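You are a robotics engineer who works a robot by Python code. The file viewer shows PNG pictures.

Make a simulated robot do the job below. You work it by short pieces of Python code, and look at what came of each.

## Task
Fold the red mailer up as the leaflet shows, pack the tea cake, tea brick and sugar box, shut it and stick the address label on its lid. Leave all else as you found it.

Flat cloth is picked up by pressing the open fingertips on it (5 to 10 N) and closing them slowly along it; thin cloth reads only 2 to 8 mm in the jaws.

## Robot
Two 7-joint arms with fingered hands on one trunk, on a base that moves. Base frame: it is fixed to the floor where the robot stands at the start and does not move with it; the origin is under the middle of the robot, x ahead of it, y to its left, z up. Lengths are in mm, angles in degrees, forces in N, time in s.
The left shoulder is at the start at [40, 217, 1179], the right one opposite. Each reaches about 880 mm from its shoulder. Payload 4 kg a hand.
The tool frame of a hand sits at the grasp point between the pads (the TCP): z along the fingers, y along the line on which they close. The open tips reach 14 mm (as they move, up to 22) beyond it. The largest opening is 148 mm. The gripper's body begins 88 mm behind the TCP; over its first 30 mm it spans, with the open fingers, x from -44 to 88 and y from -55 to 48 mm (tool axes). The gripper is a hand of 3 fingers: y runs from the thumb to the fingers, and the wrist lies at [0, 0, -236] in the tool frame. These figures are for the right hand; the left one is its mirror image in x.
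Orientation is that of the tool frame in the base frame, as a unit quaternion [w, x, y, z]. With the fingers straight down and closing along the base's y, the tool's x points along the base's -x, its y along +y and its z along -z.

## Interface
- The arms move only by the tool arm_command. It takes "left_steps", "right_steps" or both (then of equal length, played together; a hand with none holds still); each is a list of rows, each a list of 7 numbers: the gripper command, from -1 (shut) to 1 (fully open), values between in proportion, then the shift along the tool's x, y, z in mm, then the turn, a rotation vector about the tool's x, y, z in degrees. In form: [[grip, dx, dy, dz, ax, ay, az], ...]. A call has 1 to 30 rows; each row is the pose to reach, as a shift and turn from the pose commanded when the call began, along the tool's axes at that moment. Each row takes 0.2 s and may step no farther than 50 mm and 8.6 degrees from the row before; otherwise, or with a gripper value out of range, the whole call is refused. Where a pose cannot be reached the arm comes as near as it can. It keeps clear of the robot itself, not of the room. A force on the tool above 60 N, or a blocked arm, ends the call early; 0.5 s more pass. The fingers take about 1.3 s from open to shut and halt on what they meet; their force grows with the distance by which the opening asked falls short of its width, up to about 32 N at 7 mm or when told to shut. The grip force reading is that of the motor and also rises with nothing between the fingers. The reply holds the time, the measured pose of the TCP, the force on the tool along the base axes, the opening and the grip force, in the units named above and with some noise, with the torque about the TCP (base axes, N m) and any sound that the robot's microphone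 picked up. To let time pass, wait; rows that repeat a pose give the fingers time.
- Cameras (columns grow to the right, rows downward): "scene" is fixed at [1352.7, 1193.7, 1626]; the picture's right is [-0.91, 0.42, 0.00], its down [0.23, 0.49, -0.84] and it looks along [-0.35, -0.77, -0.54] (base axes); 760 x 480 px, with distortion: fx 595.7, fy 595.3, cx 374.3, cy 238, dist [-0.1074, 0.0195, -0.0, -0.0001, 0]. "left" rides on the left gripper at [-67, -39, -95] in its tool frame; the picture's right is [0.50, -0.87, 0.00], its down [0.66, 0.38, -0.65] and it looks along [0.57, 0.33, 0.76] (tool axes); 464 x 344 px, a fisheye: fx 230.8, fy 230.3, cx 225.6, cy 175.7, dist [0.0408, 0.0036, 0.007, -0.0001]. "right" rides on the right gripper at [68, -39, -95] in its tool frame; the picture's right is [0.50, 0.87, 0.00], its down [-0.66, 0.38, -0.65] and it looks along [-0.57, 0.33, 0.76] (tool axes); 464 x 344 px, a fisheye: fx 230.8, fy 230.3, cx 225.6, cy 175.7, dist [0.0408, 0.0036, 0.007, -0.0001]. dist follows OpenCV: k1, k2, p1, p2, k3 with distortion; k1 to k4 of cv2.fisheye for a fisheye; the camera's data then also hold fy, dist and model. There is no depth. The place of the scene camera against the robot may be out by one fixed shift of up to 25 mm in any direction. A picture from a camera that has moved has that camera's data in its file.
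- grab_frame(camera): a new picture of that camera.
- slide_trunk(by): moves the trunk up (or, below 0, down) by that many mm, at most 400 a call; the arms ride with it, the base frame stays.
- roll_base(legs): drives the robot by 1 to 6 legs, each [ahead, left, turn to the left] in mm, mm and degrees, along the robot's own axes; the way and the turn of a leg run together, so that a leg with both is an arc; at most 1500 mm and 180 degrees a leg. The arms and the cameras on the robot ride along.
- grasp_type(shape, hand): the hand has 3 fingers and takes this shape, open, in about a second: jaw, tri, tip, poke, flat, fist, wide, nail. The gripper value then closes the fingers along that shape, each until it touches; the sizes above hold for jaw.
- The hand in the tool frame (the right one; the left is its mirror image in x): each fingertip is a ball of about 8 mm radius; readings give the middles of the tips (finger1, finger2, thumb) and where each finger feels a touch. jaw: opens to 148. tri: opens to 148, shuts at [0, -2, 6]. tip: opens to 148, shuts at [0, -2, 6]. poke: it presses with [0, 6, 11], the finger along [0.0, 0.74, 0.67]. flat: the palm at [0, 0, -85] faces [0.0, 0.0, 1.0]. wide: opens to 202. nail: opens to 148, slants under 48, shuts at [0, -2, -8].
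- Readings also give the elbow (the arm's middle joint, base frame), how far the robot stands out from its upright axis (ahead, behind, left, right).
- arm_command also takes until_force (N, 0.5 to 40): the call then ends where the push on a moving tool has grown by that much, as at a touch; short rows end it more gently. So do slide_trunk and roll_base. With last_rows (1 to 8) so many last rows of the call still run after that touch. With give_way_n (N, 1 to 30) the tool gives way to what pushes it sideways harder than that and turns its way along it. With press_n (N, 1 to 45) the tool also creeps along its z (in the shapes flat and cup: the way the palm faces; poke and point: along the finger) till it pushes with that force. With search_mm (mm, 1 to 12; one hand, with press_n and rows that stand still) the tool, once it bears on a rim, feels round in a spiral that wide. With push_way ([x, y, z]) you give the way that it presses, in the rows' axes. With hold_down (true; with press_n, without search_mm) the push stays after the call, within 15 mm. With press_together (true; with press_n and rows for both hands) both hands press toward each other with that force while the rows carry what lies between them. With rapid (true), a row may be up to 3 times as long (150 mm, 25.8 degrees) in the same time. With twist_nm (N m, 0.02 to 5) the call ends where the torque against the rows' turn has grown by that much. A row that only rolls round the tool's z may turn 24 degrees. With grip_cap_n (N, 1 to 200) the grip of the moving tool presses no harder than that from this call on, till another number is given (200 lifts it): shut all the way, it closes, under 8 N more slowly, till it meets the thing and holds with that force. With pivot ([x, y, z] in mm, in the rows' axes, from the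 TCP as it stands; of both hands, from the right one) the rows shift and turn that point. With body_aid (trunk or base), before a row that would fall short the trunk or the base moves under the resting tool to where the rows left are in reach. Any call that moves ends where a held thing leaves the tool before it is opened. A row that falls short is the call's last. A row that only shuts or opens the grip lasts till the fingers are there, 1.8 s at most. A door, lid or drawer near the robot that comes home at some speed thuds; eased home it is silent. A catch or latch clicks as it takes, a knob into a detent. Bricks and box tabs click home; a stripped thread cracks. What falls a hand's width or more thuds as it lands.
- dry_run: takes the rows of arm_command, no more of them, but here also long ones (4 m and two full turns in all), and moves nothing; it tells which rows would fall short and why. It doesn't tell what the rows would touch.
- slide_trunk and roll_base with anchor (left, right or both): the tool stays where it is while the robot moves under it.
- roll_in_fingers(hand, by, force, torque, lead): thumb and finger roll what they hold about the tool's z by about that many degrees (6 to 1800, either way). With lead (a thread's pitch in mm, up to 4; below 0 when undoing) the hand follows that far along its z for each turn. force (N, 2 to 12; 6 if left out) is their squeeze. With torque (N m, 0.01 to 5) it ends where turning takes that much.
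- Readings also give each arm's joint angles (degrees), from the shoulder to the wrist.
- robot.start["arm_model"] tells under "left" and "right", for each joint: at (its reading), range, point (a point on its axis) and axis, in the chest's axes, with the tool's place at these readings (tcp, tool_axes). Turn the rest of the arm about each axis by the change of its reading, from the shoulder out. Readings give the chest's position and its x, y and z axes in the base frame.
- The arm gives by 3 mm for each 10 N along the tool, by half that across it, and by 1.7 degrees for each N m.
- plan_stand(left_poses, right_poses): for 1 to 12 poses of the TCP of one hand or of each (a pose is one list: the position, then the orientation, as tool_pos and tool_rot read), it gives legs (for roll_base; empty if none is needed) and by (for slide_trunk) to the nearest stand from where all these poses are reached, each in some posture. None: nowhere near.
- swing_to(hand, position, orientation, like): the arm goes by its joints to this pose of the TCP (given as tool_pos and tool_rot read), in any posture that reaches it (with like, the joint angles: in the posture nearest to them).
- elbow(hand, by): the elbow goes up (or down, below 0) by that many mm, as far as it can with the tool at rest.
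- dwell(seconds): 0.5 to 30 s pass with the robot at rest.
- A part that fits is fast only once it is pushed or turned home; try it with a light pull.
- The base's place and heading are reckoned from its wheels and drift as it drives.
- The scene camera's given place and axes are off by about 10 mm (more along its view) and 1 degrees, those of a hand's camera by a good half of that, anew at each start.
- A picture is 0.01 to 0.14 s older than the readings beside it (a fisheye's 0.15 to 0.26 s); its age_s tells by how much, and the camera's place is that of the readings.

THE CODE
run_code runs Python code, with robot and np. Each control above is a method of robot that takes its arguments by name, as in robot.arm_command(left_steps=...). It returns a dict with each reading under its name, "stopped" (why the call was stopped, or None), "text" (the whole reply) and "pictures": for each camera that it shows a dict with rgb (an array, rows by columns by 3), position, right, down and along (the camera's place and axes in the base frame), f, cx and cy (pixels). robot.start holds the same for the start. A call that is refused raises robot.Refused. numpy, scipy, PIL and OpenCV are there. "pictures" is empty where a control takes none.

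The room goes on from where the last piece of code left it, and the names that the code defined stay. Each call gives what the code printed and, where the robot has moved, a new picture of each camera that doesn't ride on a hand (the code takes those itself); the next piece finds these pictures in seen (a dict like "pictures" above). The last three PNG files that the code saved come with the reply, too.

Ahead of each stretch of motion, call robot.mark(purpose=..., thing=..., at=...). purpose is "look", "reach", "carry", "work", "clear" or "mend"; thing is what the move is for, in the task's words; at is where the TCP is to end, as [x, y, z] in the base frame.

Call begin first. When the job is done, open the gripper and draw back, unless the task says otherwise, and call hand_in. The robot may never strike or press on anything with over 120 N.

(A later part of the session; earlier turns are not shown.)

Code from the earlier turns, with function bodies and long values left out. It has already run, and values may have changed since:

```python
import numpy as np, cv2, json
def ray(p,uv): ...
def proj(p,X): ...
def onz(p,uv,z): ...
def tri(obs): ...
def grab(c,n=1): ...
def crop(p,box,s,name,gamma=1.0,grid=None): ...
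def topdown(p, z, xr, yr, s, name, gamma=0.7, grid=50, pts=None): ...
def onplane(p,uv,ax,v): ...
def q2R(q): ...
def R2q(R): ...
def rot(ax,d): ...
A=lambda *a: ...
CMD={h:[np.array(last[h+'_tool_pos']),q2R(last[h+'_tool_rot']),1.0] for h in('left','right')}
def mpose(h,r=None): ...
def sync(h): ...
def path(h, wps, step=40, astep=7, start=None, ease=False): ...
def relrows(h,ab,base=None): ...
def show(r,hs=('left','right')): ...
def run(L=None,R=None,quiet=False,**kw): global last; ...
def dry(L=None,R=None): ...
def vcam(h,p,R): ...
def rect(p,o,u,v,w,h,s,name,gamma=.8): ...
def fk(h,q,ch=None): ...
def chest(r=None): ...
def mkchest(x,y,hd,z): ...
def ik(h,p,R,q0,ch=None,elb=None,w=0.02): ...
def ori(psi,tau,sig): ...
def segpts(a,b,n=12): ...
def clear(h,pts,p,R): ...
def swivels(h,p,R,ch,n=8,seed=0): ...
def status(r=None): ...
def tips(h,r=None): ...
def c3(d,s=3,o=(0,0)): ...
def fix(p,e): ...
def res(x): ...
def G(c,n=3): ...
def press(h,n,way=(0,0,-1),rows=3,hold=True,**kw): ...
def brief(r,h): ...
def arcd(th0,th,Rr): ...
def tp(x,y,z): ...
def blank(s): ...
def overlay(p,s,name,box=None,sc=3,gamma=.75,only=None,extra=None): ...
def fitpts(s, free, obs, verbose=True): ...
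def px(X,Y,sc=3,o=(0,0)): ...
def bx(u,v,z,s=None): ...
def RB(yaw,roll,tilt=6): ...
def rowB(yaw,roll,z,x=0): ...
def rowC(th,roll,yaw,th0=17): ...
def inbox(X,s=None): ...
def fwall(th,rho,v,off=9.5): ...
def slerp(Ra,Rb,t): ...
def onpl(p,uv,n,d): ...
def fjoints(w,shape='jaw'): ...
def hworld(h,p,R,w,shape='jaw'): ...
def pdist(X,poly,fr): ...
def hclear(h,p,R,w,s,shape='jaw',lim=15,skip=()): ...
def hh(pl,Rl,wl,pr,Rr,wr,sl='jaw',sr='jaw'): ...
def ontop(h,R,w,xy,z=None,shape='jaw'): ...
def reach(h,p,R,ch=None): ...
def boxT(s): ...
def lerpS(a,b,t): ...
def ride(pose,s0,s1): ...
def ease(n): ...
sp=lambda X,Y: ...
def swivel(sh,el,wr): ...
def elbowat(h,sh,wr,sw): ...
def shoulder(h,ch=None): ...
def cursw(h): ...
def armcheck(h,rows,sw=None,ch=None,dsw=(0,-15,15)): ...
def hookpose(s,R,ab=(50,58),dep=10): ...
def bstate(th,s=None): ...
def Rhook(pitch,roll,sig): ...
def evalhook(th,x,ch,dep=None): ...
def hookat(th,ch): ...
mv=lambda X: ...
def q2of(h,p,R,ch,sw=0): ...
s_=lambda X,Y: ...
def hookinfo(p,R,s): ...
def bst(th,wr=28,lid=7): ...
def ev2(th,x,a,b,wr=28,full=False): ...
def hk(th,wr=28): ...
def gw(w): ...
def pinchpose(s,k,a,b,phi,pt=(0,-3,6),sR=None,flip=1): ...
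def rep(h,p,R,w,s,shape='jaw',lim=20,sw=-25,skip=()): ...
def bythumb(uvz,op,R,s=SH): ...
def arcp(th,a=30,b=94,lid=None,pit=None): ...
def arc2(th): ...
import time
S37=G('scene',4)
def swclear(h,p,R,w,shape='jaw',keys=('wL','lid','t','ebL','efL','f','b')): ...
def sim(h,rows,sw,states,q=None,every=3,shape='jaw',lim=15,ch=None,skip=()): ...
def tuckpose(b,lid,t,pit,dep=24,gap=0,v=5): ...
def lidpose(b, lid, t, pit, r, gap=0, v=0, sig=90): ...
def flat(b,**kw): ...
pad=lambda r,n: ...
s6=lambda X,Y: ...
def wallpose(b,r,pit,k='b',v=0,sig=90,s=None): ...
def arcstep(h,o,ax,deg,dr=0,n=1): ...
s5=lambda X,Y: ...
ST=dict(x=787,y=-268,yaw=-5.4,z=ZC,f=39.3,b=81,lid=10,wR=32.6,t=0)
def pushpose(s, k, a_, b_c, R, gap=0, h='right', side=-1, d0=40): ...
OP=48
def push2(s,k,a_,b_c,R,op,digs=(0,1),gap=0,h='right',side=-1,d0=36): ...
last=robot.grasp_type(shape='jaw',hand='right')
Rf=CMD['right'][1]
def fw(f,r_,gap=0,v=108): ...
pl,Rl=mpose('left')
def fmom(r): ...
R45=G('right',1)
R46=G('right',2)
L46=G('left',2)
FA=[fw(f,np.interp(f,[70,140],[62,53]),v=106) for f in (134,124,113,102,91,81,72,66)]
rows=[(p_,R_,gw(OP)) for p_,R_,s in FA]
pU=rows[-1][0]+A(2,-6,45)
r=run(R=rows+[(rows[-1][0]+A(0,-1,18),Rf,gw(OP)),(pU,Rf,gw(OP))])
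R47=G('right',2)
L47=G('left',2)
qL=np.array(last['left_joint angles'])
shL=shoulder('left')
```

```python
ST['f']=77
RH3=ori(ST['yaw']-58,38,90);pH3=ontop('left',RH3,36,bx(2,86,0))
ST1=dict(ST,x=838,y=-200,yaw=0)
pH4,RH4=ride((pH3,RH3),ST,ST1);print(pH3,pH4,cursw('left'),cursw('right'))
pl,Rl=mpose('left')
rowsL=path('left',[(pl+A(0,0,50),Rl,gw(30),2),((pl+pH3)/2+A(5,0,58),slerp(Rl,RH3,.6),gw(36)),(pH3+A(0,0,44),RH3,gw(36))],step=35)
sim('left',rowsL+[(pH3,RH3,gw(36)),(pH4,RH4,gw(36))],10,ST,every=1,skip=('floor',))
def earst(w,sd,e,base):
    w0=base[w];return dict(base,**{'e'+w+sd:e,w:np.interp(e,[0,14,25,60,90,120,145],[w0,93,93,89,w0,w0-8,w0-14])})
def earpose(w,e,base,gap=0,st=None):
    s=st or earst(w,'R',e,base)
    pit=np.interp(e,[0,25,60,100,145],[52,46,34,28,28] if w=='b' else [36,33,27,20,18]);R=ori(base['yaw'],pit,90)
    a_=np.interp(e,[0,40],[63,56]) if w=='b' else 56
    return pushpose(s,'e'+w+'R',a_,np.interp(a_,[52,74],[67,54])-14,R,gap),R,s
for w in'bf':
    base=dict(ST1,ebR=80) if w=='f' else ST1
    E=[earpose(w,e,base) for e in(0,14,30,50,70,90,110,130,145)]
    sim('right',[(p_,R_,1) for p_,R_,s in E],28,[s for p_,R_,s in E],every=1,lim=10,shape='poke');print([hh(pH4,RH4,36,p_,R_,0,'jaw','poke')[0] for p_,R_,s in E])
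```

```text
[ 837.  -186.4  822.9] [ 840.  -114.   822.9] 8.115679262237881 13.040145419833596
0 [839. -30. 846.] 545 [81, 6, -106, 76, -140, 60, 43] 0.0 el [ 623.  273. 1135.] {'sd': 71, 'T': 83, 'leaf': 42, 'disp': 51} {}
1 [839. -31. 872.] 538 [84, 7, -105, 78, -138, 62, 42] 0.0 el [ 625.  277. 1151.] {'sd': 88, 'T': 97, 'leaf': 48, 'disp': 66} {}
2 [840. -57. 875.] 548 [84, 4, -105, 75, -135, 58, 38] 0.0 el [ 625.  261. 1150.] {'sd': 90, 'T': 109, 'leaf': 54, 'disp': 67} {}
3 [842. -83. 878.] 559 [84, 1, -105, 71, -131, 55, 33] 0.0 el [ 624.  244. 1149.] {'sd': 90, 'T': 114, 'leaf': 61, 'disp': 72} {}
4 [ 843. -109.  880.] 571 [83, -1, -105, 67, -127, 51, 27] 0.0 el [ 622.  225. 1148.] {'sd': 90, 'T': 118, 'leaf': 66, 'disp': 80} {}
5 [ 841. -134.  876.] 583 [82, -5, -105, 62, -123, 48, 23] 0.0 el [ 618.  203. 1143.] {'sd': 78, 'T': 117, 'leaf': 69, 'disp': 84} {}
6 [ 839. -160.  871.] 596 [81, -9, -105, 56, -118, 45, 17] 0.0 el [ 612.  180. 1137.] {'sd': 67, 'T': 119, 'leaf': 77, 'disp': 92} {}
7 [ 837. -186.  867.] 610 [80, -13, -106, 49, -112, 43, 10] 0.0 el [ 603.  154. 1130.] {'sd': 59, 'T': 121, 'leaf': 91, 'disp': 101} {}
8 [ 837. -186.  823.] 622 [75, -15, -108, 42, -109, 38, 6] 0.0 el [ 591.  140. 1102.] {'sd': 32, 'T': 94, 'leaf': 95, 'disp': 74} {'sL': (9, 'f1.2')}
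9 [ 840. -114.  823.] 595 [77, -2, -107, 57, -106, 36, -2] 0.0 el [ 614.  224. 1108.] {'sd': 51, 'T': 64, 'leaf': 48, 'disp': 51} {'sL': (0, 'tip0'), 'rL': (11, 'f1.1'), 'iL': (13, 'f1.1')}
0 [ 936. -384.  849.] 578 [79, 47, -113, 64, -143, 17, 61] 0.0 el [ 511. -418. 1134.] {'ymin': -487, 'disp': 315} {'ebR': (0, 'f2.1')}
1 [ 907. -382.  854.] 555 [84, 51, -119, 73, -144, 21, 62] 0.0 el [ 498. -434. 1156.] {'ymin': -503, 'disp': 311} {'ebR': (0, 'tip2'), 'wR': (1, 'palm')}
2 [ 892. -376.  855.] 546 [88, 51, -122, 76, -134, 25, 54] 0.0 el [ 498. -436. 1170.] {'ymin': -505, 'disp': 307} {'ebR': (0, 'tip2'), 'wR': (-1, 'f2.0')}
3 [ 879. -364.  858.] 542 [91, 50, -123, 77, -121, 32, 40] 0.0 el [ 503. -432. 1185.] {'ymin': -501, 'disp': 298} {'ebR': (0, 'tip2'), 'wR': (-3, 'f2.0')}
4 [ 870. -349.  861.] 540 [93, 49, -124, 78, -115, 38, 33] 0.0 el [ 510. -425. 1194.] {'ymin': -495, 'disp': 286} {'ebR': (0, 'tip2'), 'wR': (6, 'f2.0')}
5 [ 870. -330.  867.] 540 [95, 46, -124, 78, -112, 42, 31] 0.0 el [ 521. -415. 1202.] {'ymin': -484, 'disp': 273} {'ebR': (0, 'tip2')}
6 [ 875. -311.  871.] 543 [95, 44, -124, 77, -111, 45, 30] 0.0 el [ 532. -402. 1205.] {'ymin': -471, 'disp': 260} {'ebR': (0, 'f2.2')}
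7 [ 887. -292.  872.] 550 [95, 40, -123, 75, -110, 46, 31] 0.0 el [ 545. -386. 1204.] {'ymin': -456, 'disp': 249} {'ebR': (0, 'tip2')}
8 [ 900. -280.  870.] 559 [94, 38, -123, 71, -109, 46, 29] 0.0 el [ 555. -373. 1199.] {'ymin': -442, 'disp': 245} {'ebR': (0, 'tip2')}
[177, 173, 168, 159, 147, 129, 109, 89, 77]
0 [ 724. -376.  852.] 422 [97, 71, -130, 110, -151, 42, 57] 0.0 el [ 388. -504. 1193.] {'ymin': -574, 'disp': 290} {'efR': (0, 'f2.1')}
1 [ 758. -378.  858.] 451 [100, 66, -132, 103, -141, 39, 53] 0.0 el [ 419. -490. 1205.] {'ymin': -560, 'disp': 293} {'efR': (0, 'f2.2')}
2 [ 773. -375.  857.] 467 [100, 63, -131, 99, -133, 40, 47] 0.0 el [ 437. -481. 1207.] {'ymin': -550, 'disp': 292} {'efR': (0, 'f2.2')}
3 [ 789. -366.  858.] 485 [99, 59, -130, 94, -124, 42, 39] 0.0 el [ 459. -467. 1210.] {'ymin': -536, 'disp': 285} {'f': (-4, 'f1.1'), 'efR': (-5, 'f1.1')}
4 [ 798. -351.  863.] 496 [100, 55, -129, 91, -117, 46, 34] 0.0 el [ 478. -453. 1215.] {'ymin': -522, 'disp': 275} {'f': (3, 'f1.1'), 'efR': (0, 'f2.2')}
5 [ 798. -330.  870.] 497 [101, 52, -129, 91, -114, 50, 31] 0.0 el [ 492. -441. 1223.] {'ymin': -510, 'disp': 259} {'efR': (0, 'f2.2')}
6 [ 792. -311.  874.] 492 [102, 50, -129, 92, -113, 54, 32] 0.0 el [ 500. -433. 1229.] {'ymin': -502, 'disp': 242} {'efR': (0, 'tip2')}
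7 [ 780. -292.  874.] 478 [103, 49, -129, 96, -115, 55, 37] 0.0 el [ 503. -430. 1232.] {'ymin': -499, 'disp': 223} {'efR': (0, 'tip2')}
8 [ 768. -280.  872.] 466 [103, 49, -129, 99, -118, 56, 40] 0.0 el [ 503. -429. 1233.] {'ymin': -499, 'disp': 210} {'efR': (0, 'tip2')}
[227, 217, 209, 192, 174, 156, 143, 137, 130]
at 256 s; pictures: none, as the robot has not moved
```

```python
pr,Rr=mpose('right');sync('left');sync('right');CMD['left'][2]=gw(24)
pW=A(760,-330,930);RW=ori(0,34,90)
rowsR=path('right',[(pr+A(8,-30,22),Rr,gw(OP)),(pW,RW,gw(OP))],step=22)
print([hh(*a[:2],36,*b[:2],OP)[0] for a,b in zip(rowsL,pad(rowsR,len(rowsL)))]);armcheck('right',rowsR)
robot.mark(purpose='reach',thing='floor of the red mailer (hold it down)',at=pH3.round().tolist())
rowsL=path('left',[(pl+A(0,0,52),Rl,gw(30),2),((pl+pH3)/2+A(5,0,62),slerp(Rl,RH3,.6),gw(36)),(pH3+A(0,0,52),RH3,gw(36))],step=35)
r=run(L=rowsL,R=rowsR);status();print(cursw('left'),cursw('right'));sync('left')
L48=G('left',2);overlay(L48,ST,'l.png')
```

```text
[147, 157, 154, 153, 151, 148, 128, 109]
right reach 403 415 [(13, {'ymin': -562, 'disp': 191}), (-1, {'ymin': -563, 'disp': 191}), (28, {'ymin': -546, 'disp': 191})]
t 259.0 stopped: None
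  left [ 834.4 -186.4  853.6] err [ -2.6  -0.  -21.3] aerr 1.3 F [-0.2, 0.4, 0.3] w 35.0 gf 0.1 elb [605.2, 162.1, 1114.7] q [77, -12, -99, 51, -122, 48, 9]
  right [ 760.2 -331.2  931.9] err [ 0.2 -1.2  1.9] aerr 0.2 F [0.0, -1.0, 0.3] w 47.7 gf 0.0 elb [408.8, -495.2, 1203.5] q [96, 69, -111, 114, -141, 62, 41]
  extra {"left joints allow a turn about the tool's z of": [180.0, -190.0], "right joints allow a turn about the tool's z of": [140.0, -230.0], 'stops so far': 2}
left {'sd': 42, 'T': 108, 'leaf': 81, 'disp': 95, 'ymin': -191}
right {'sd': 441, 'T': 400, 'leaf': 497, 'disp': 273, 'ymin': -568}
2.5295050539294697 12.357424801331199
at 259 s; pictures: scene, l.png
```

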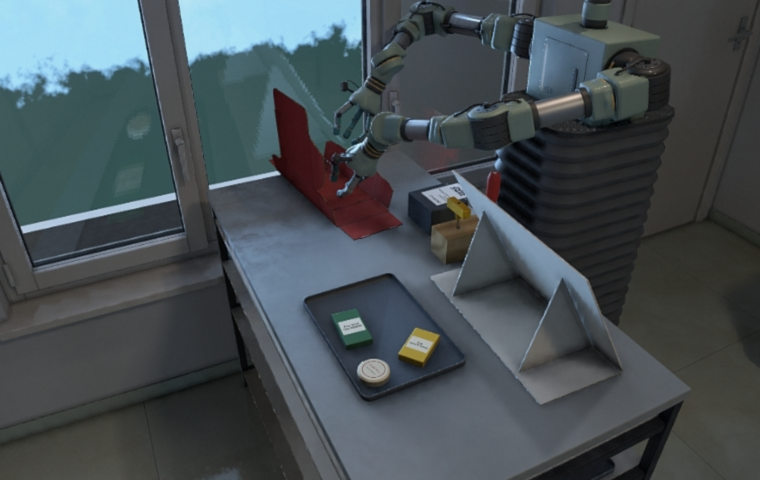

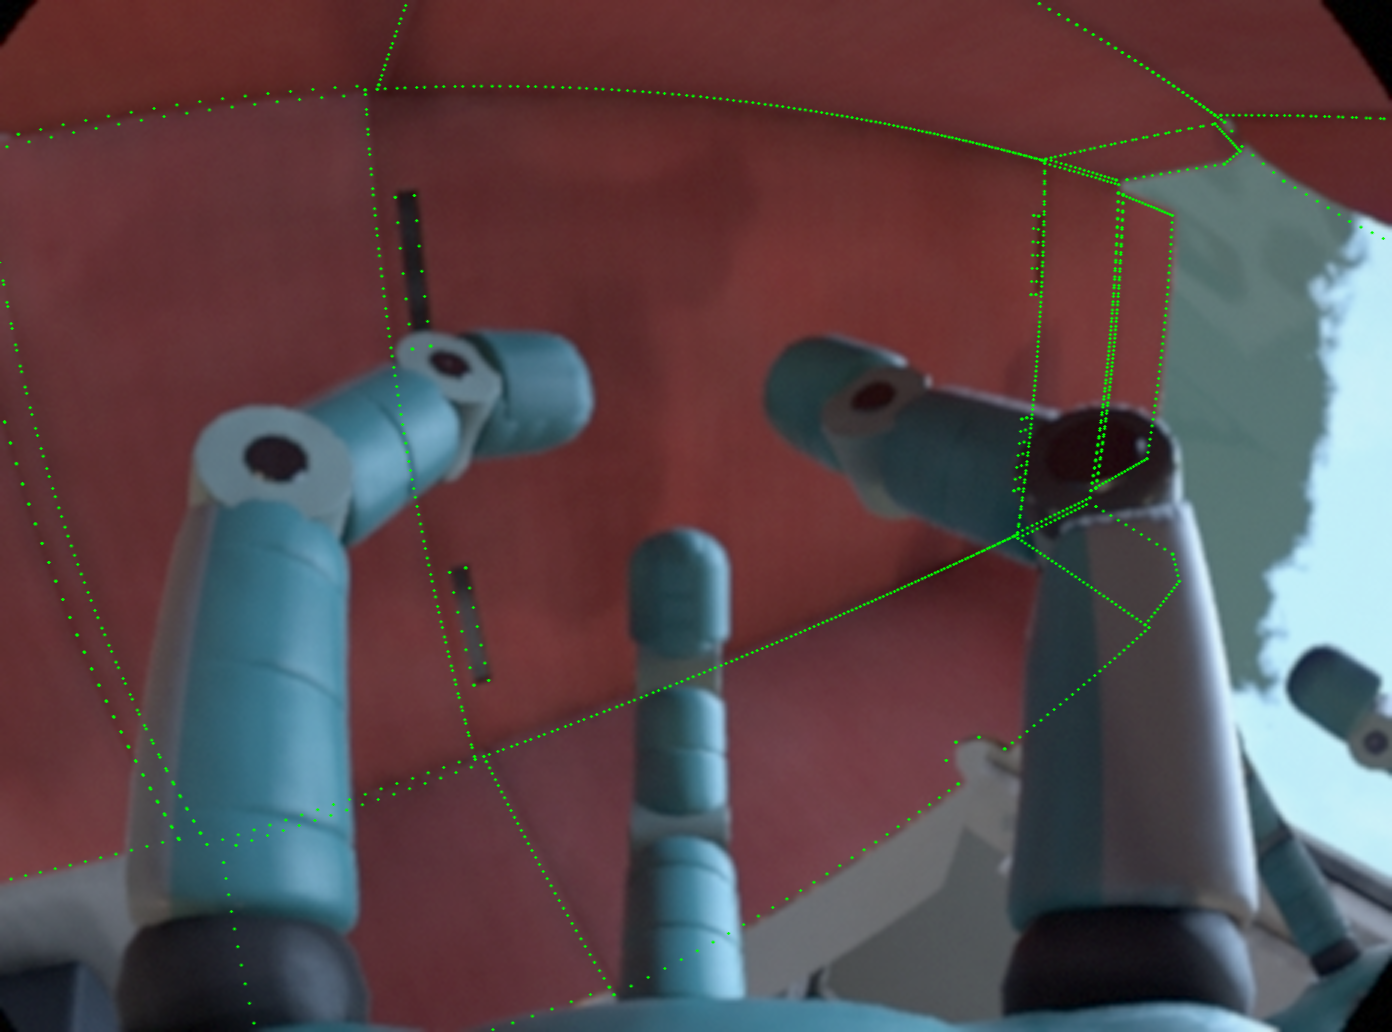

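```python
robot.mark(purpose='carry',thing='red mailer (slide it clear of the window)',at=pH4.round().tolist())
last=robot.elbow(hand='right',by=85);print(cursw('right'),last['right_elbow'],last['right_joint angles'])
r=run(L=path('left',[(pH3+A(0,0,2),RH3,gw(36),3)]),quiet=True);status()
r=press('left',12,rows=2,hold=False,quiet=True)
p0,R0=mpose('left');rows=[(*ride((p0,R0),ST,lerpS(ST,ST1,t)),gw(36)) for t in ease(8)]
w=R0.T@A(0,0,-1)
r=run(L=rows,press_n=12,push_way=w.tolist());status()
r=press('left',30)
L49=G('left',2);R49=G('right',2);overlay(L49,ST1,'l.png');overlay(R49,ST1,'r.png')
```

```text
32.24615874852715 [434.9, -469.8, 1278.1] [121.5, 60.0, -146.6, 114.4, -137.9, 45.7, 59.6]
left {'sd': 18, 'T': 84, 'leaf': 76, 'disp': 75, 'ymin': -187}
right {'sd': 438, 'T': 399, 'leaf': 495, 'disp': 272, 'ymin': -545}
t 265.1 stopped: None
  left [ 842.9 -115.7  824.7] err [-0.1 -5.   2.6] aerr 0.7 F [-0.2, -5.8, 12.6] w 35.3 gf 0.1 elb [613.4, 237.8, 1089.3] q [74, 0, -98, 60, -117, 42, -3]
  extra {'left_touch': [[-18.2, 16.5, 14.3], [17.9, 16.3, 15.2], None], "left joints allow a turn about the tool's z of": [170.0, -210.0], 'stops so far': 2}
left {'sd': 40, 'T': 58, 'leaf': 40, 'disp': 53, 'ymin': -114}
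right {'sd': 441, 'T': 398, 'leaf': 495, 'disp': 272, 'ymin': -546}
t 266.4 stopped: None
  left [ 842.4 -113.1  822. ] err [-0.5  2.6 -2.7] aerr 0.3 F [-3.6, -1.3, 27.7] w 35.5 gf 0.0 elb [611.5, 234.9, 1084.7] q [73, 0, -98, 59, -116, 42, -3]
  extra {'left_mean force': [-3.07, -1.88, 22.06], 'left_still pressing with': 30, 'left_touch': [[-17.8, 14.5, 13.8], [18.5, 14.0, 14.4], None], 'right_mean force': [0.14, 0.08, 0.13], "left joints allow a turn about the tool's z of": [170.0, -210.0], 'stops so far': 2}
at 266 s; pictures: scene, l.png, r.png
```

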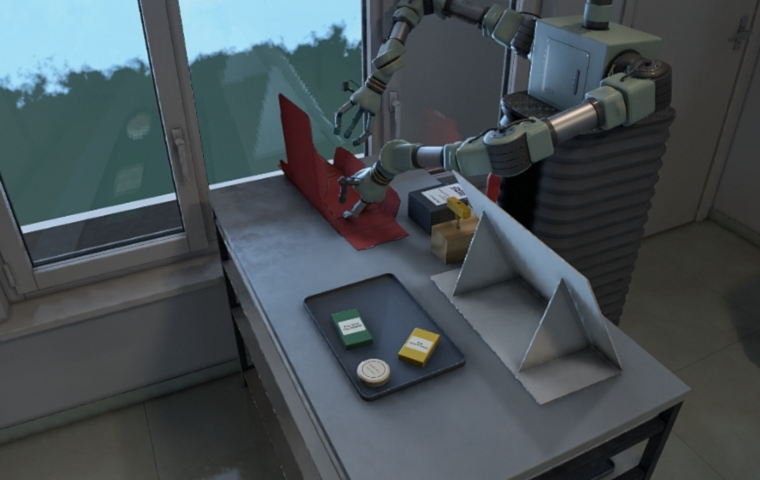

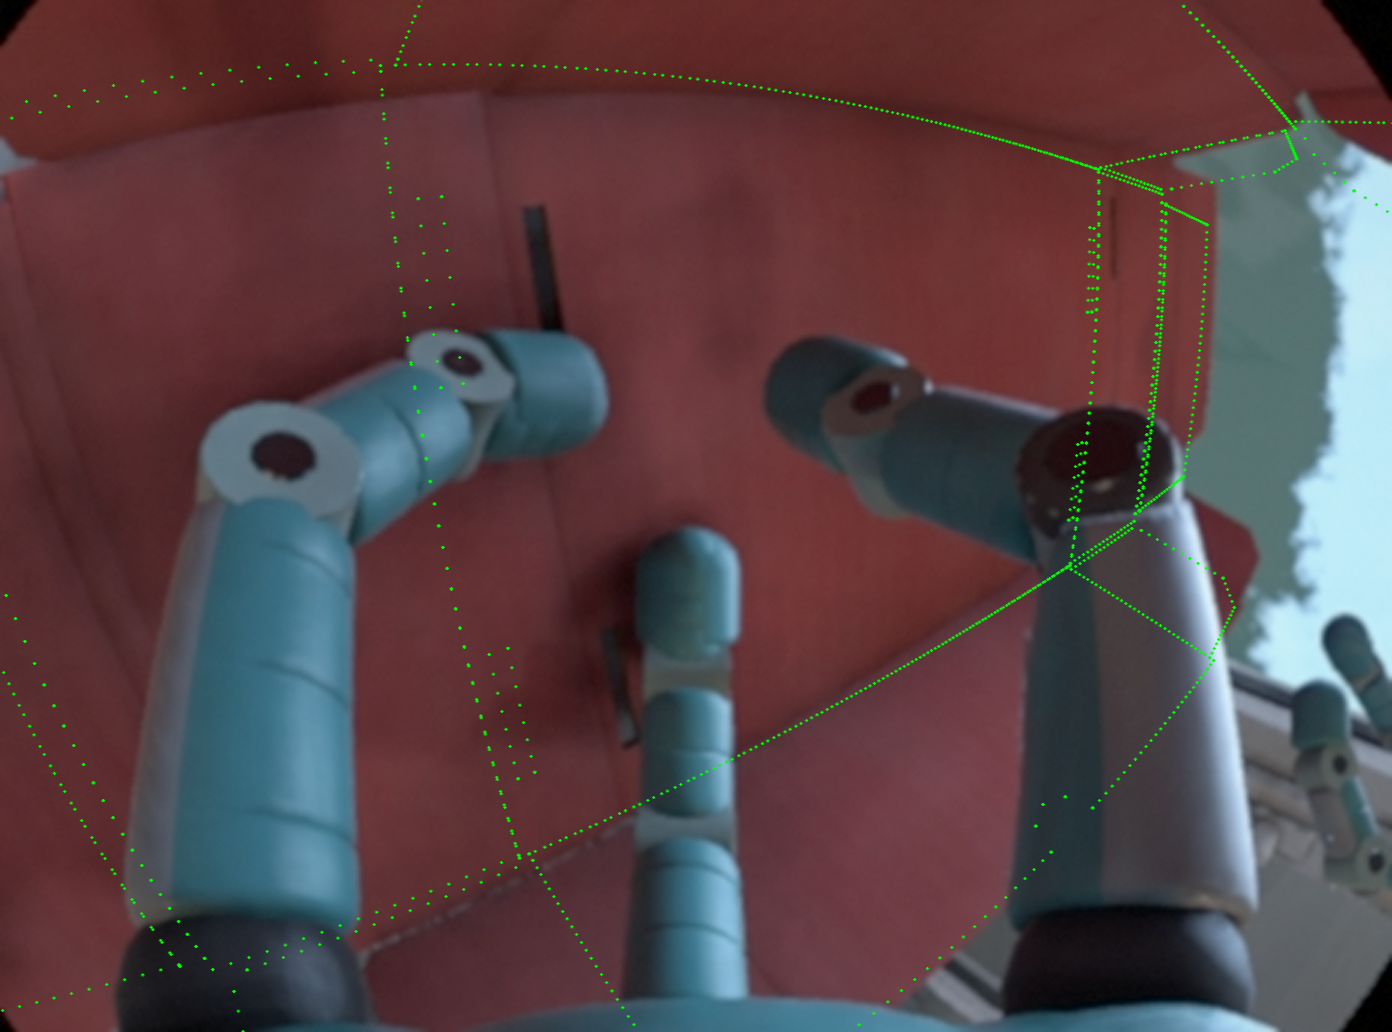

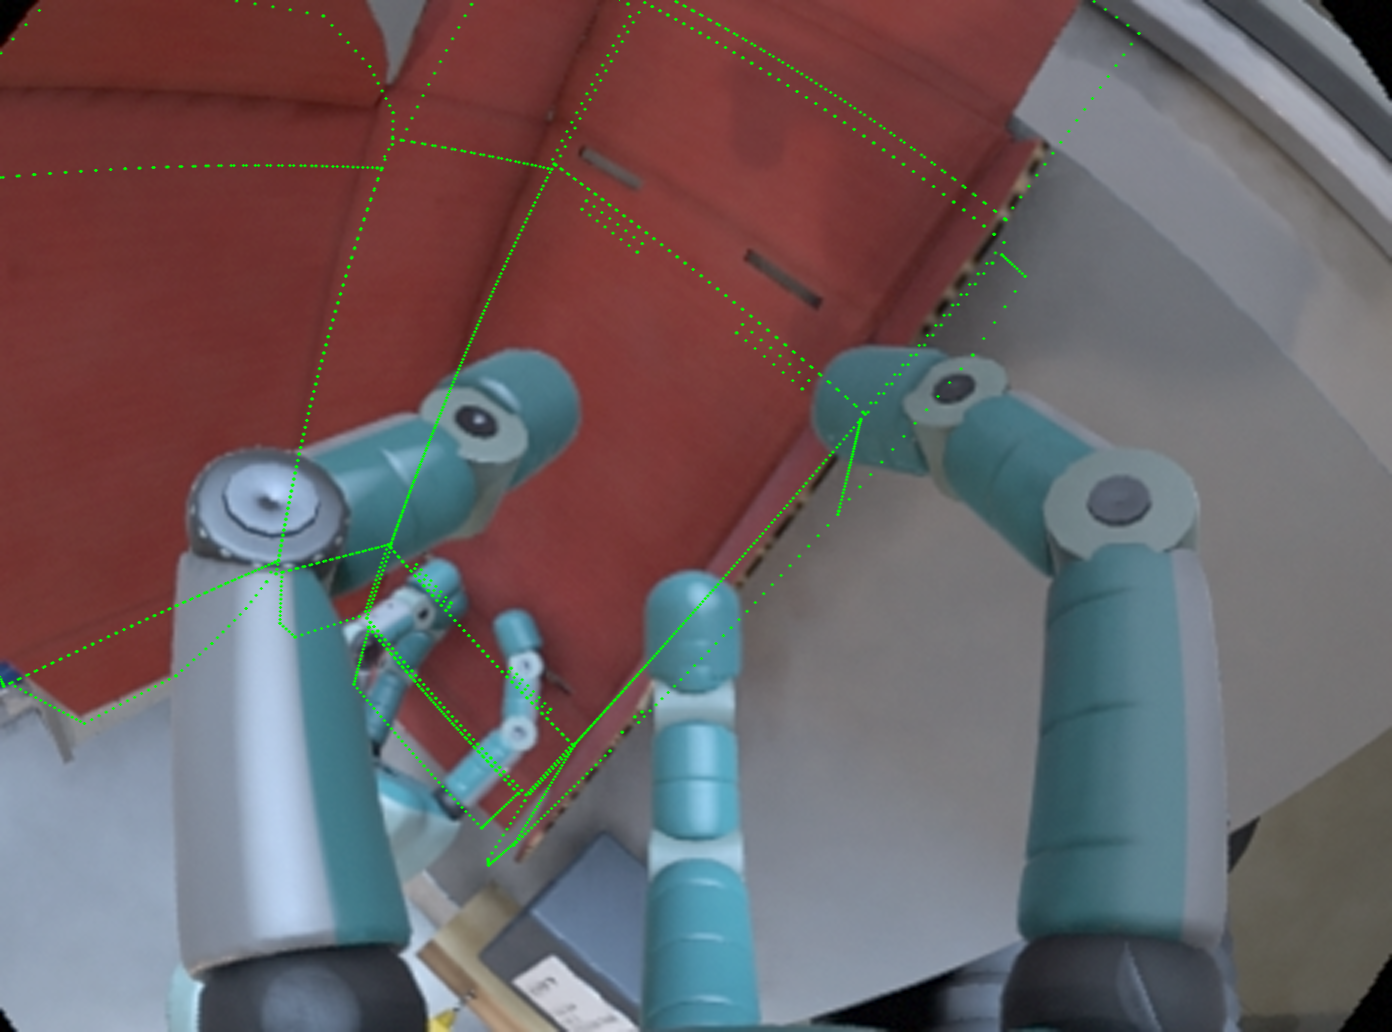

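```python
obs=[(L49,'floor',2,px(482,93)),(L49,'sL',2,px(8,180)),(L49,'slotLb',(58,116.5),px(534,207)),(L49,'slotLf',(-42,116.5),px(619,687)),(L49,'slotRb',(42,116.5),px(1114,237)),(L49,'lid',0,px(1303,93)),(L49,'efR',4,px(1258,565)),
(R49,'slotRb',(42,116.5),px(611,168)),(R49,'slotRf',(-42,116.5),px(784,279)),(R49,'lid',0,px(377,107)),(R49,'f',('e',1),px(780,535)),(R49,'sR',1,px(1007,130)),(R49,'wL',5,px(80,715))]
ST=fitpts(dict(ST1,y=-220),['x','y','yaw','f','b','lid'],obs)
overlay(L49,ST,'l.png');overlay(R49,ST,'r.png');print(inbox(tips('left')),blank(ST)[0]['iR'])
```

```text
{'x': 843.1, 'y': -222.3, 'yaw': 4.1, 'f': 74.2, 'b': 80.1, 'lid': 7.7} res [-0.7 -2.5  1.7 -0.1  0.1  0.8  0.8  0.3 -1.2  0.1 -2.3 -0.  -1.2 -2.4 -0.3 -0.2 -0.5 -0.5  0.1  2.4  0.2  0.2  2.1  0.9 -0.4]
[[ 23.5 123.9 810.6]
 [-15.2 103.2 811.1]
 [ 19.   87.8 833.8]] [[ 782.5 -431.2  802.2]
 [ 790.9 -504.8  802.2]
 [ 935.5 -494.3  802.2]
 [ 933.2 -420.3  802.2]]
at 266 s; pictures: l.png, r.png
```

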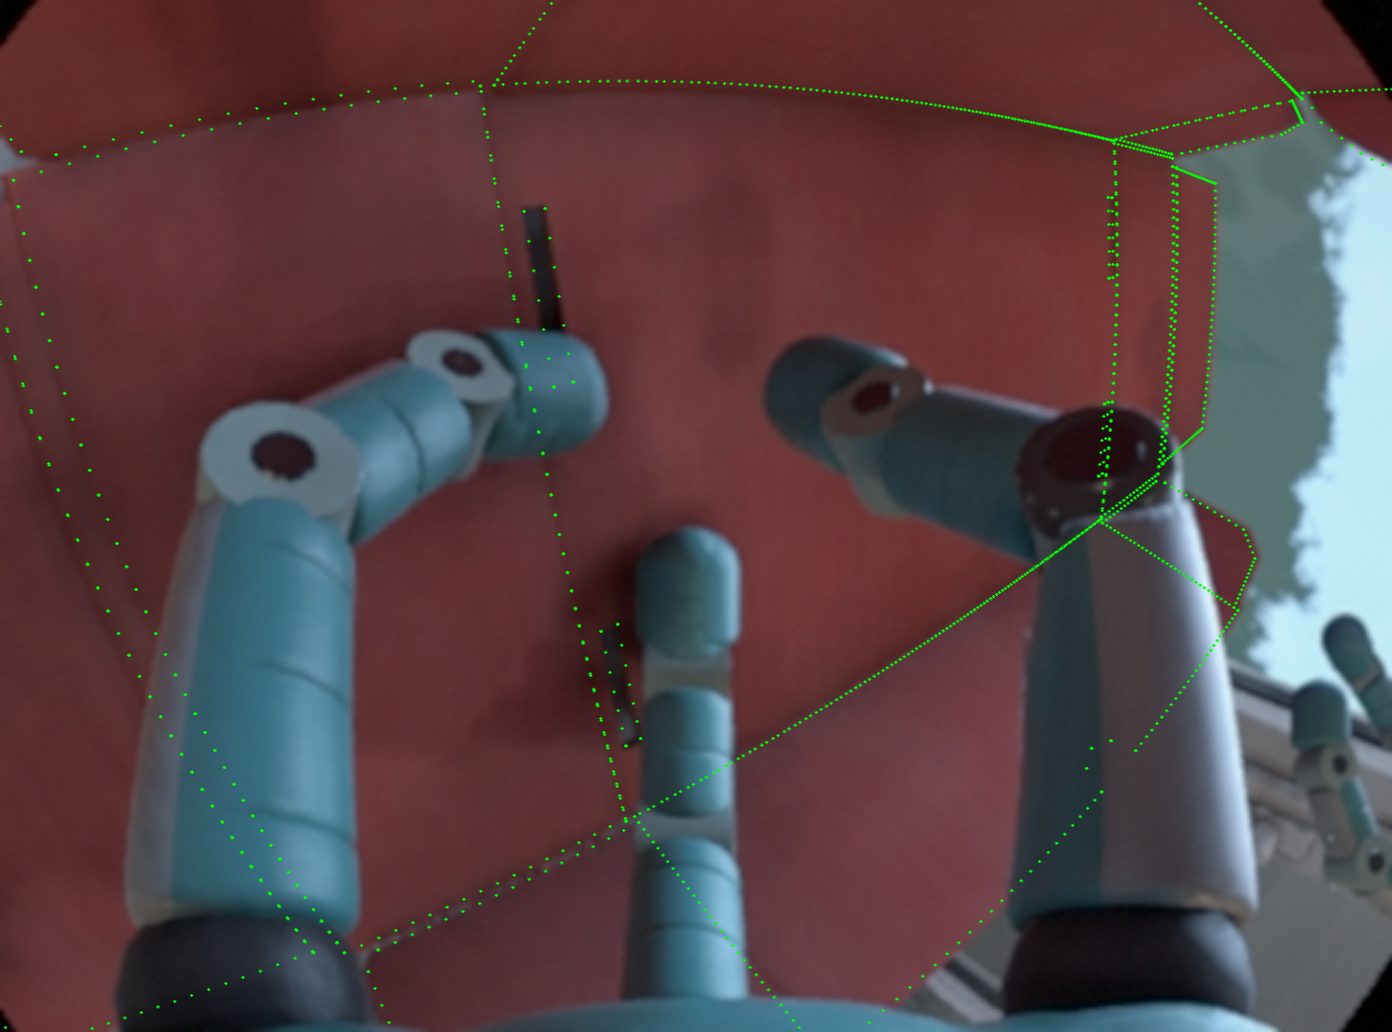

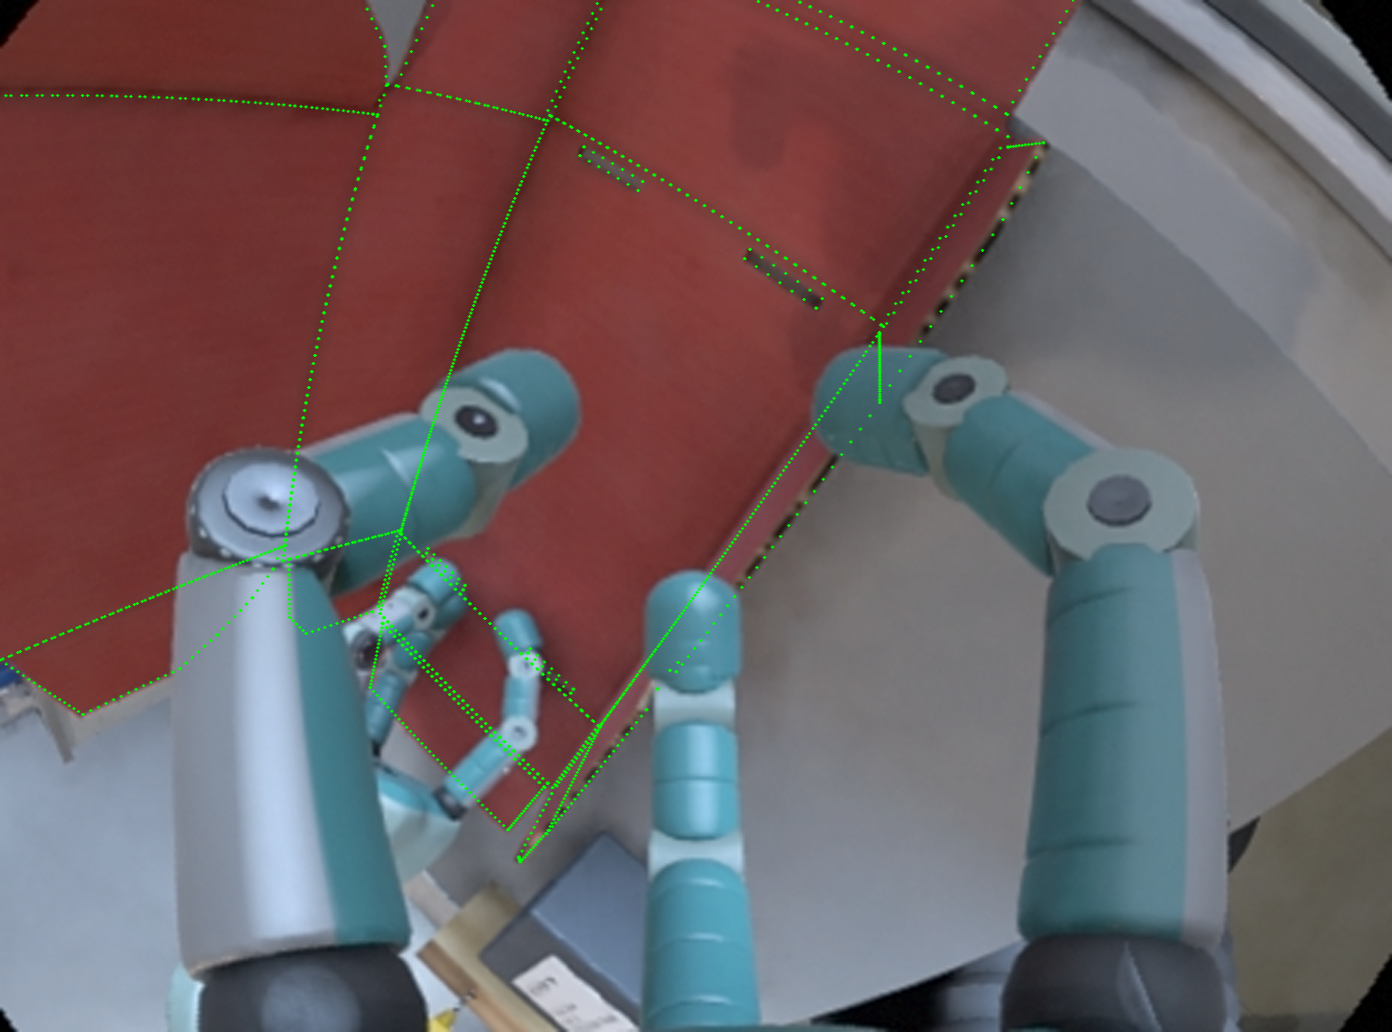

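```python
sync('left');p0,R0=mpose('left');CMD['left'][2]=gw(36)
p1=p0+A(2,-50,0)
robot.mark(purpose='carry',thing='red mailer (slide it clear of the window)',at=(p1+A(0,32,0)).round().tolist())
r=run(L=[(p0+A(0,0,16),R0,gw(36)),(p0+A(0,-6,30),R0,gw(36)),(p0+A(1,-28,32),R0,gw(36)),(p1+A(0,0,26),R0,gw(36))],quiet=True);sync('left');status()
r=run(L=[(p1+A(0,0,2),R0,gw(36))],quiet=True)
r=press('left',20,rows=2,hold=False,quiet=True);status()
p0,R0=mpose('left');S2_=dict(ST,x=ST['x']-2,y=ST['y']+32,yaw=ST['yaw']-2)
rows=[(*ride((p0,R0),ST,lerpS(ST,S2_,t)),gw(36)) for t in ease(6)]
r=run(L=rows,press_n=20,push_way=(R0.T@A(0,0,-1)).tolist());status()
r=press('left',32)
L50=G('left',2);R50=G('right',2);overlay(L50,S2_,'l.png');overlay(R50,S2_,'r.png')
```

```text
left {'sd': 23, 'T': 77, 'leaf': 60, 'disp': 75, 'ymin': -160}
right {'sd': 438, 'T': 399, 'leaf': 496, 'disp': 272, 'ymin': -546}
left {'sd': 12, 'T': 67, 'leaf': 62, 'disp': 65, 'ymin': -161}
right {'sd': 440, 'T': 398, 'leaf': 494, 'disp': 271, 'ymin': -545}
t 271.8 stopped: None
  left [ 843.7 -138.4  821.4] err [-0.7 -7.7  0.8] aerr 0.9 F [1.4, -8.5, 20.7] w 34.7 gf 0.0 elb [608.9, 213.6, 1081.9] q [72, -4, -96, 54, -113, 41, -10]
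  extra {'left_touch': [[-16.8, 14.3, 12.9], [19.0, 13.0, 13.0], None], "left joints allow a turn about the tool's z of": [160.0, -210.0], 'stops so far': 2}
left {'sd': 21, 'T': 55, 'leaf': 48, 'disp': 57, 'ymin': -134}
right {'sd': 441, 'T': 399, 'leaf': 496, 'disp': 273, 'ymin': -545}
t 273.1 stopped: None
  left [ 843.6 -138.6  821.7] err [-0.1 -0.2  0.3] aerr 0.2 F [-1.0, -6.6, 32.0] w 34.8 gf 0.0 elb [608.2, 210.9, 1081.6] q [72, -4, -96, 53, -112, 41, -10]
  extra {'left_mean force': [-0.41, -7.99, 28.36], 'left_still pressing with': 32, 'left_touch': [[-15.9, 14.3, 13.5], [17.2, 12.6, 14.2], None], 'right_mean force': [0.24, -0.14, -0.01], "left joints allow a turn about the tool's z of": [160.0, -210.0], 'stops so far': 2}
at 273 s; pictures: scene, l.png, r.png
```

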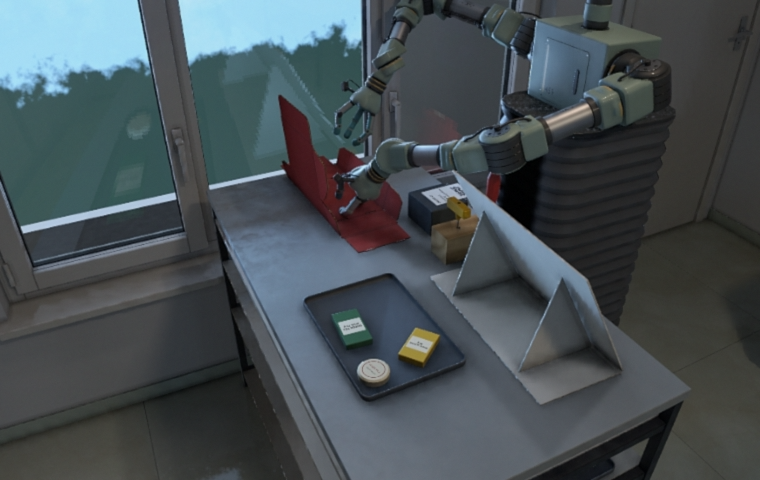

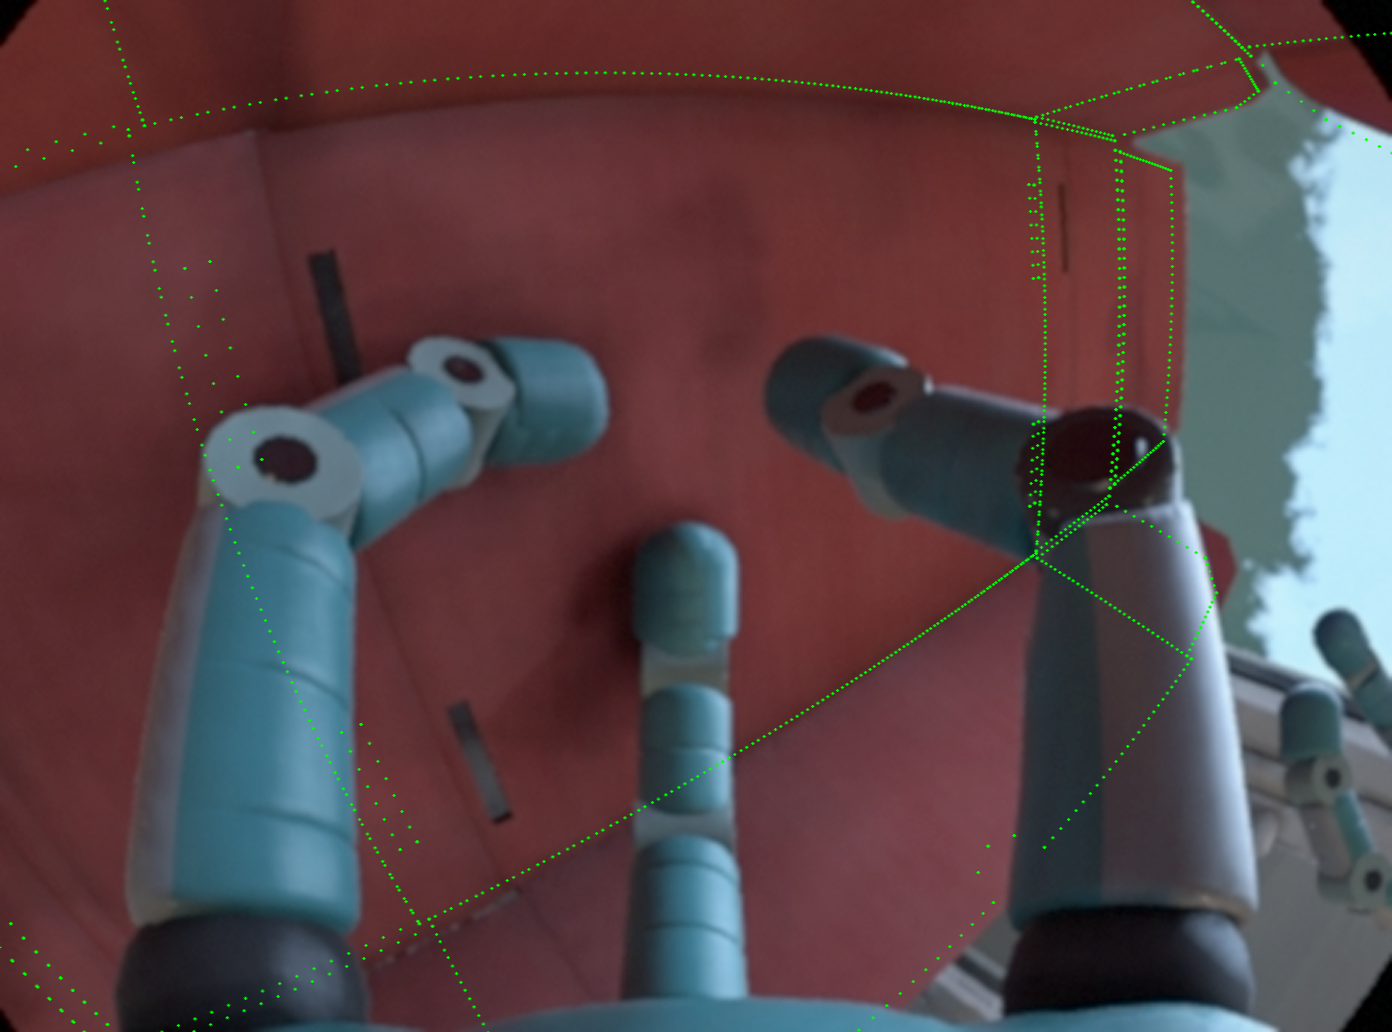

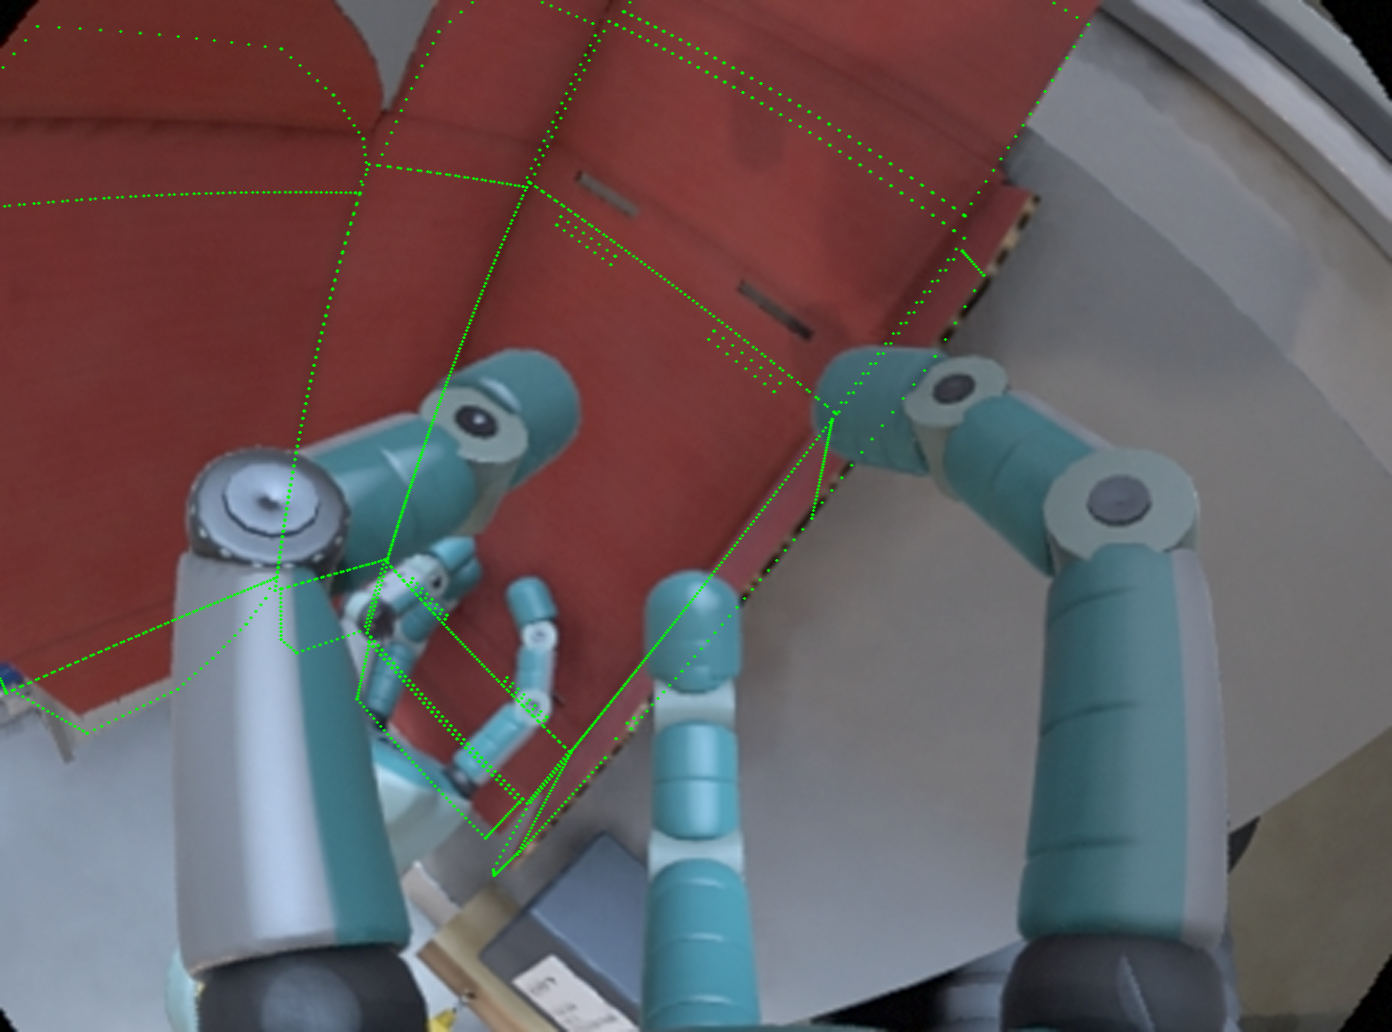

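```python
obs=[(L50,'floor',2,px(258,131)),(L50,'slotLb',(58,116.5),px(321,253)),(L50,'slotLf',(-42,116.5),px(479,762)),(L50,'slotRb',(42,116.5),px(1064,228)),(L50,'lid',0,px(1266,53)),(L50,'efR',4,px(1238,568)),(L50,'iR',2,px(1184,163)),
(R50,'slotRb',(42,116.5),px(606,194)),(R50,'slotRf',(-42,116.5),px(775,310)),(R50,'lid',0,px(372,133)),(R50,'f',('e',1),px(780,550)),(R50,'sR',1,px(1000,168)),(R50,'wL',5,px(78,716))]
ST=fitpts(dict(ST,y=-212),['x','y','yaw','f','b','lid'],obs);print(inbox(tips('left')),blank(ST)[0]['iR'])
def earpose(w,e,base,gap=0,st=None,da=0):
    s=st or earst(w,'R',e,base)
    if w=='b': pit,rol,sig=[np.interp(e,[0,25,60,100,145],v) for v in([54,50,40,30,28],[0,0,0,0,0],[90,90,80,55,30])]
    else: pit,rol,sig=[np.interp(e,[0,25,60,100,145],v) for v in([20,20,18,16,16],[-10,-8,-4,0,0],[20,20,20,30,40])]
    R=rot('z',base['yaw'])@rot('x',rol)@ori(0,pit,sig)
    a_=(np.interp(e,[0,60],[64,57]) if w=='b' else 56)+da
    return pushpose(s,'e'+w+'R',a_,np.interp(a_,[52,74],[67,54])-15,R,gap),R,s
pl,Rl=mpose('left')
for w in'bf':
    base=dict(ST,ebR=80) if w=='f' else ST
    E=[earpose(w,e,base) for e in(0,14,30,50,70,90,110,130,145)]
    sim('right',[(p_,R_,1) for p_,R_,s in E],28,[s for p_,R_,s in E],every=1,lim=10,shape='poke');print([hh(pl,Rl,36,p_,R_,0,'jaw','poke')[0] for p_,R_,s in E])
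S50=G('scene',3);crop(S50,(400,150,520,280),8,'s.png',.7);crop(S37,(400,150,520,280),8,'s0.png',.7)
```

```text
{'x': 840.6, 'y': -211.5, 'yaw': 3.3, 'f': 74.7, 'b': 79.0, 'lid': 7.1} res [-0.1 -1.5  1.9  1.4  1.8 -0.7 -1.7 -0.1 -4.   0.  -2.2 -0.6 -1.2  0.4 -0.4  0.3 -0.6  0.1  0.1  2.9  0.  -0.5  2.6  1.2 -0.4]
[[ 23.   86.1 811.6]
 [-13.8  67.3 811.6]
 [ 18.4  51.4 834.1]] [[ 777.  -419.6  802.2]
 [ 784.2 -493.3  802.2]
 [ 929.  -484.9  802.2]
 [ 927.7 -410.8  802.2]]
0 [ 951. -390.  847.] 596 [81, 44, -120, 56, -134, 5, 61] 0.0 el [ 524. -405. 1133.] {'ymin': -485, 'disp': 330} {'ebR': (0, 'f2.1')}
1 [ 920. -391.  852.] 570 [82, 50, -118, 67, -141, 12, 60] 0.0 el [ 499. -432. 1144.] {'ymin': -501, 'disp': 327} {'ebR': (0, 'f2.2'), 'wR': (8, 'f2.0')}
2 [ 903. -386.  852.] 558 [85, 52, -120, 72, -135, 16, 56] 0.0 el [ 494. -439. 1157.] {'ymin': -508, 'disp': 321} {'ebR': (0, 'tip2'), 'wR': (9, 'f2.0')}
3 [ 889. -375.  855.] 548 [89, 52, -122, 75, -123, 23, 48] 0.0 el [ 495. -439. 1172.] {'ymin': -509, 'disp': 311} {'ebR': (0, 'tip2')}
4 [ 880. -359.  860.] 543 [91, 50, -123, 77, -116, 30, 49] 0.0 el [ 502. -433. 1184.] {'ymin': -503, 'disp': 298} {'ebR': (0, 'tip2')}
5 [ 879. -340.  867.] 546 [94, 47, -124, 76, -110, 37, 55] 0.0 el [ 516. -420. 1194.] {'ymin': -490, 'disp': 285} {'ebR': (0, 'tip2')}
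6 [ 884. -320.  871.] 551 [94, 44, -124, 74, -106, 42, 64] 0.0 el [ 530. -405. 1200.] {'ymin': -475, 'disp': 272} {'ebR': (0, 'tip2')}
7 [ 895. -300.  872.] 558 [94, 41, -123, 72, -105, 43, 74] 0.0 el [ 544. -388. 1199.] {'ymin': -458, 'disp': 261} {'ebR': (0, 'tip2')}
8 [ 907. -287.  869.] 569 [93, 38, -122, 68, -103, 45, 80] 0.0 el [ 555. -373. 1194.] {'ymin': -442, 'disp': 256} {'ebR': (0, 'tip2')}
[164, 162, 157, 144, 127, 107, 91, 84, 87]
0 [ 742. -393.  852.] 466 [102, 60, -133, 99, -129, 57, 101] 0.0 el [ 450. -473. 1217.] {'ymin': -542, 'disp': 295} {'efR': (0, 'f2.2')}
1 [ 774. -392.  857.] 494 [100, 56, -130, 92, -122, 55, 95] 0.0 el [ 470. -460. 1215.] {'ymin': -529, 'disp': 299} {'efR': (0, 'tip2')}
2 [ 789. -388.  857.] 509 [99, 55, -128, 88, -117, 54, 91] 0.0 el [ 480. -452. 1212.] {'ymin': -522, 'disp': 299} {'efR': (0, 'tip2')}
3 [ 804. -378.  858.] 525 [98, 52, -127, 83, -111, 54, 87] 0.0 el [ 493. -441. 1210.] {'ymin': -511, 'disp': 296} {'efR': (0, 'tip2')}
4 [ 810. -362.  863.] 531 [98, 50, -126, 81, -106, 55, 82] 0.0 el [ 502. -433. 1213.] {'ymin': -503, 'disp': 288} {'efR': (0, 'tip2')}
5 [ 806. -344.  871.] 526 [100, 49, -127, 82, -104, 56, 77] 0.0 el [ 504. -431. 1220.] {'ymin': -500, 'disp': 276} {'f': (8, 'f0.1'), 'efR': (0, 'tip2')}
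6 [ 799. -325.  874.] 515 [101, 49, -128, 86, -104, 56, 76] 0.0 el [ 505. -429. 1226.] {'ymin': -498, 'disp': 260} {'efR': (0, 'tip2')}
7 [ 786. -307.  874.] 498 [102, 49, -129, 91, -108, 56, 77] 0.0 el [ 504. -430. 1230.] {'ymin': -499, 'disp': 241} {'efR': (0, 'tip2')}
8 [ 773. -296.  871.] 483 [103, 50, -129, 95, -111, 56, 79] 0.0 el [ 502. -432. 1231.] {'ymin': -501, 'disp': 227} {'f': (9, 'f0.1'), 'efR': (0, 'tip2')}
[183, 171, 165, 154, 140, 124, 108, 97, 95]
at 273 s; pictures: s.png, s0.png
```

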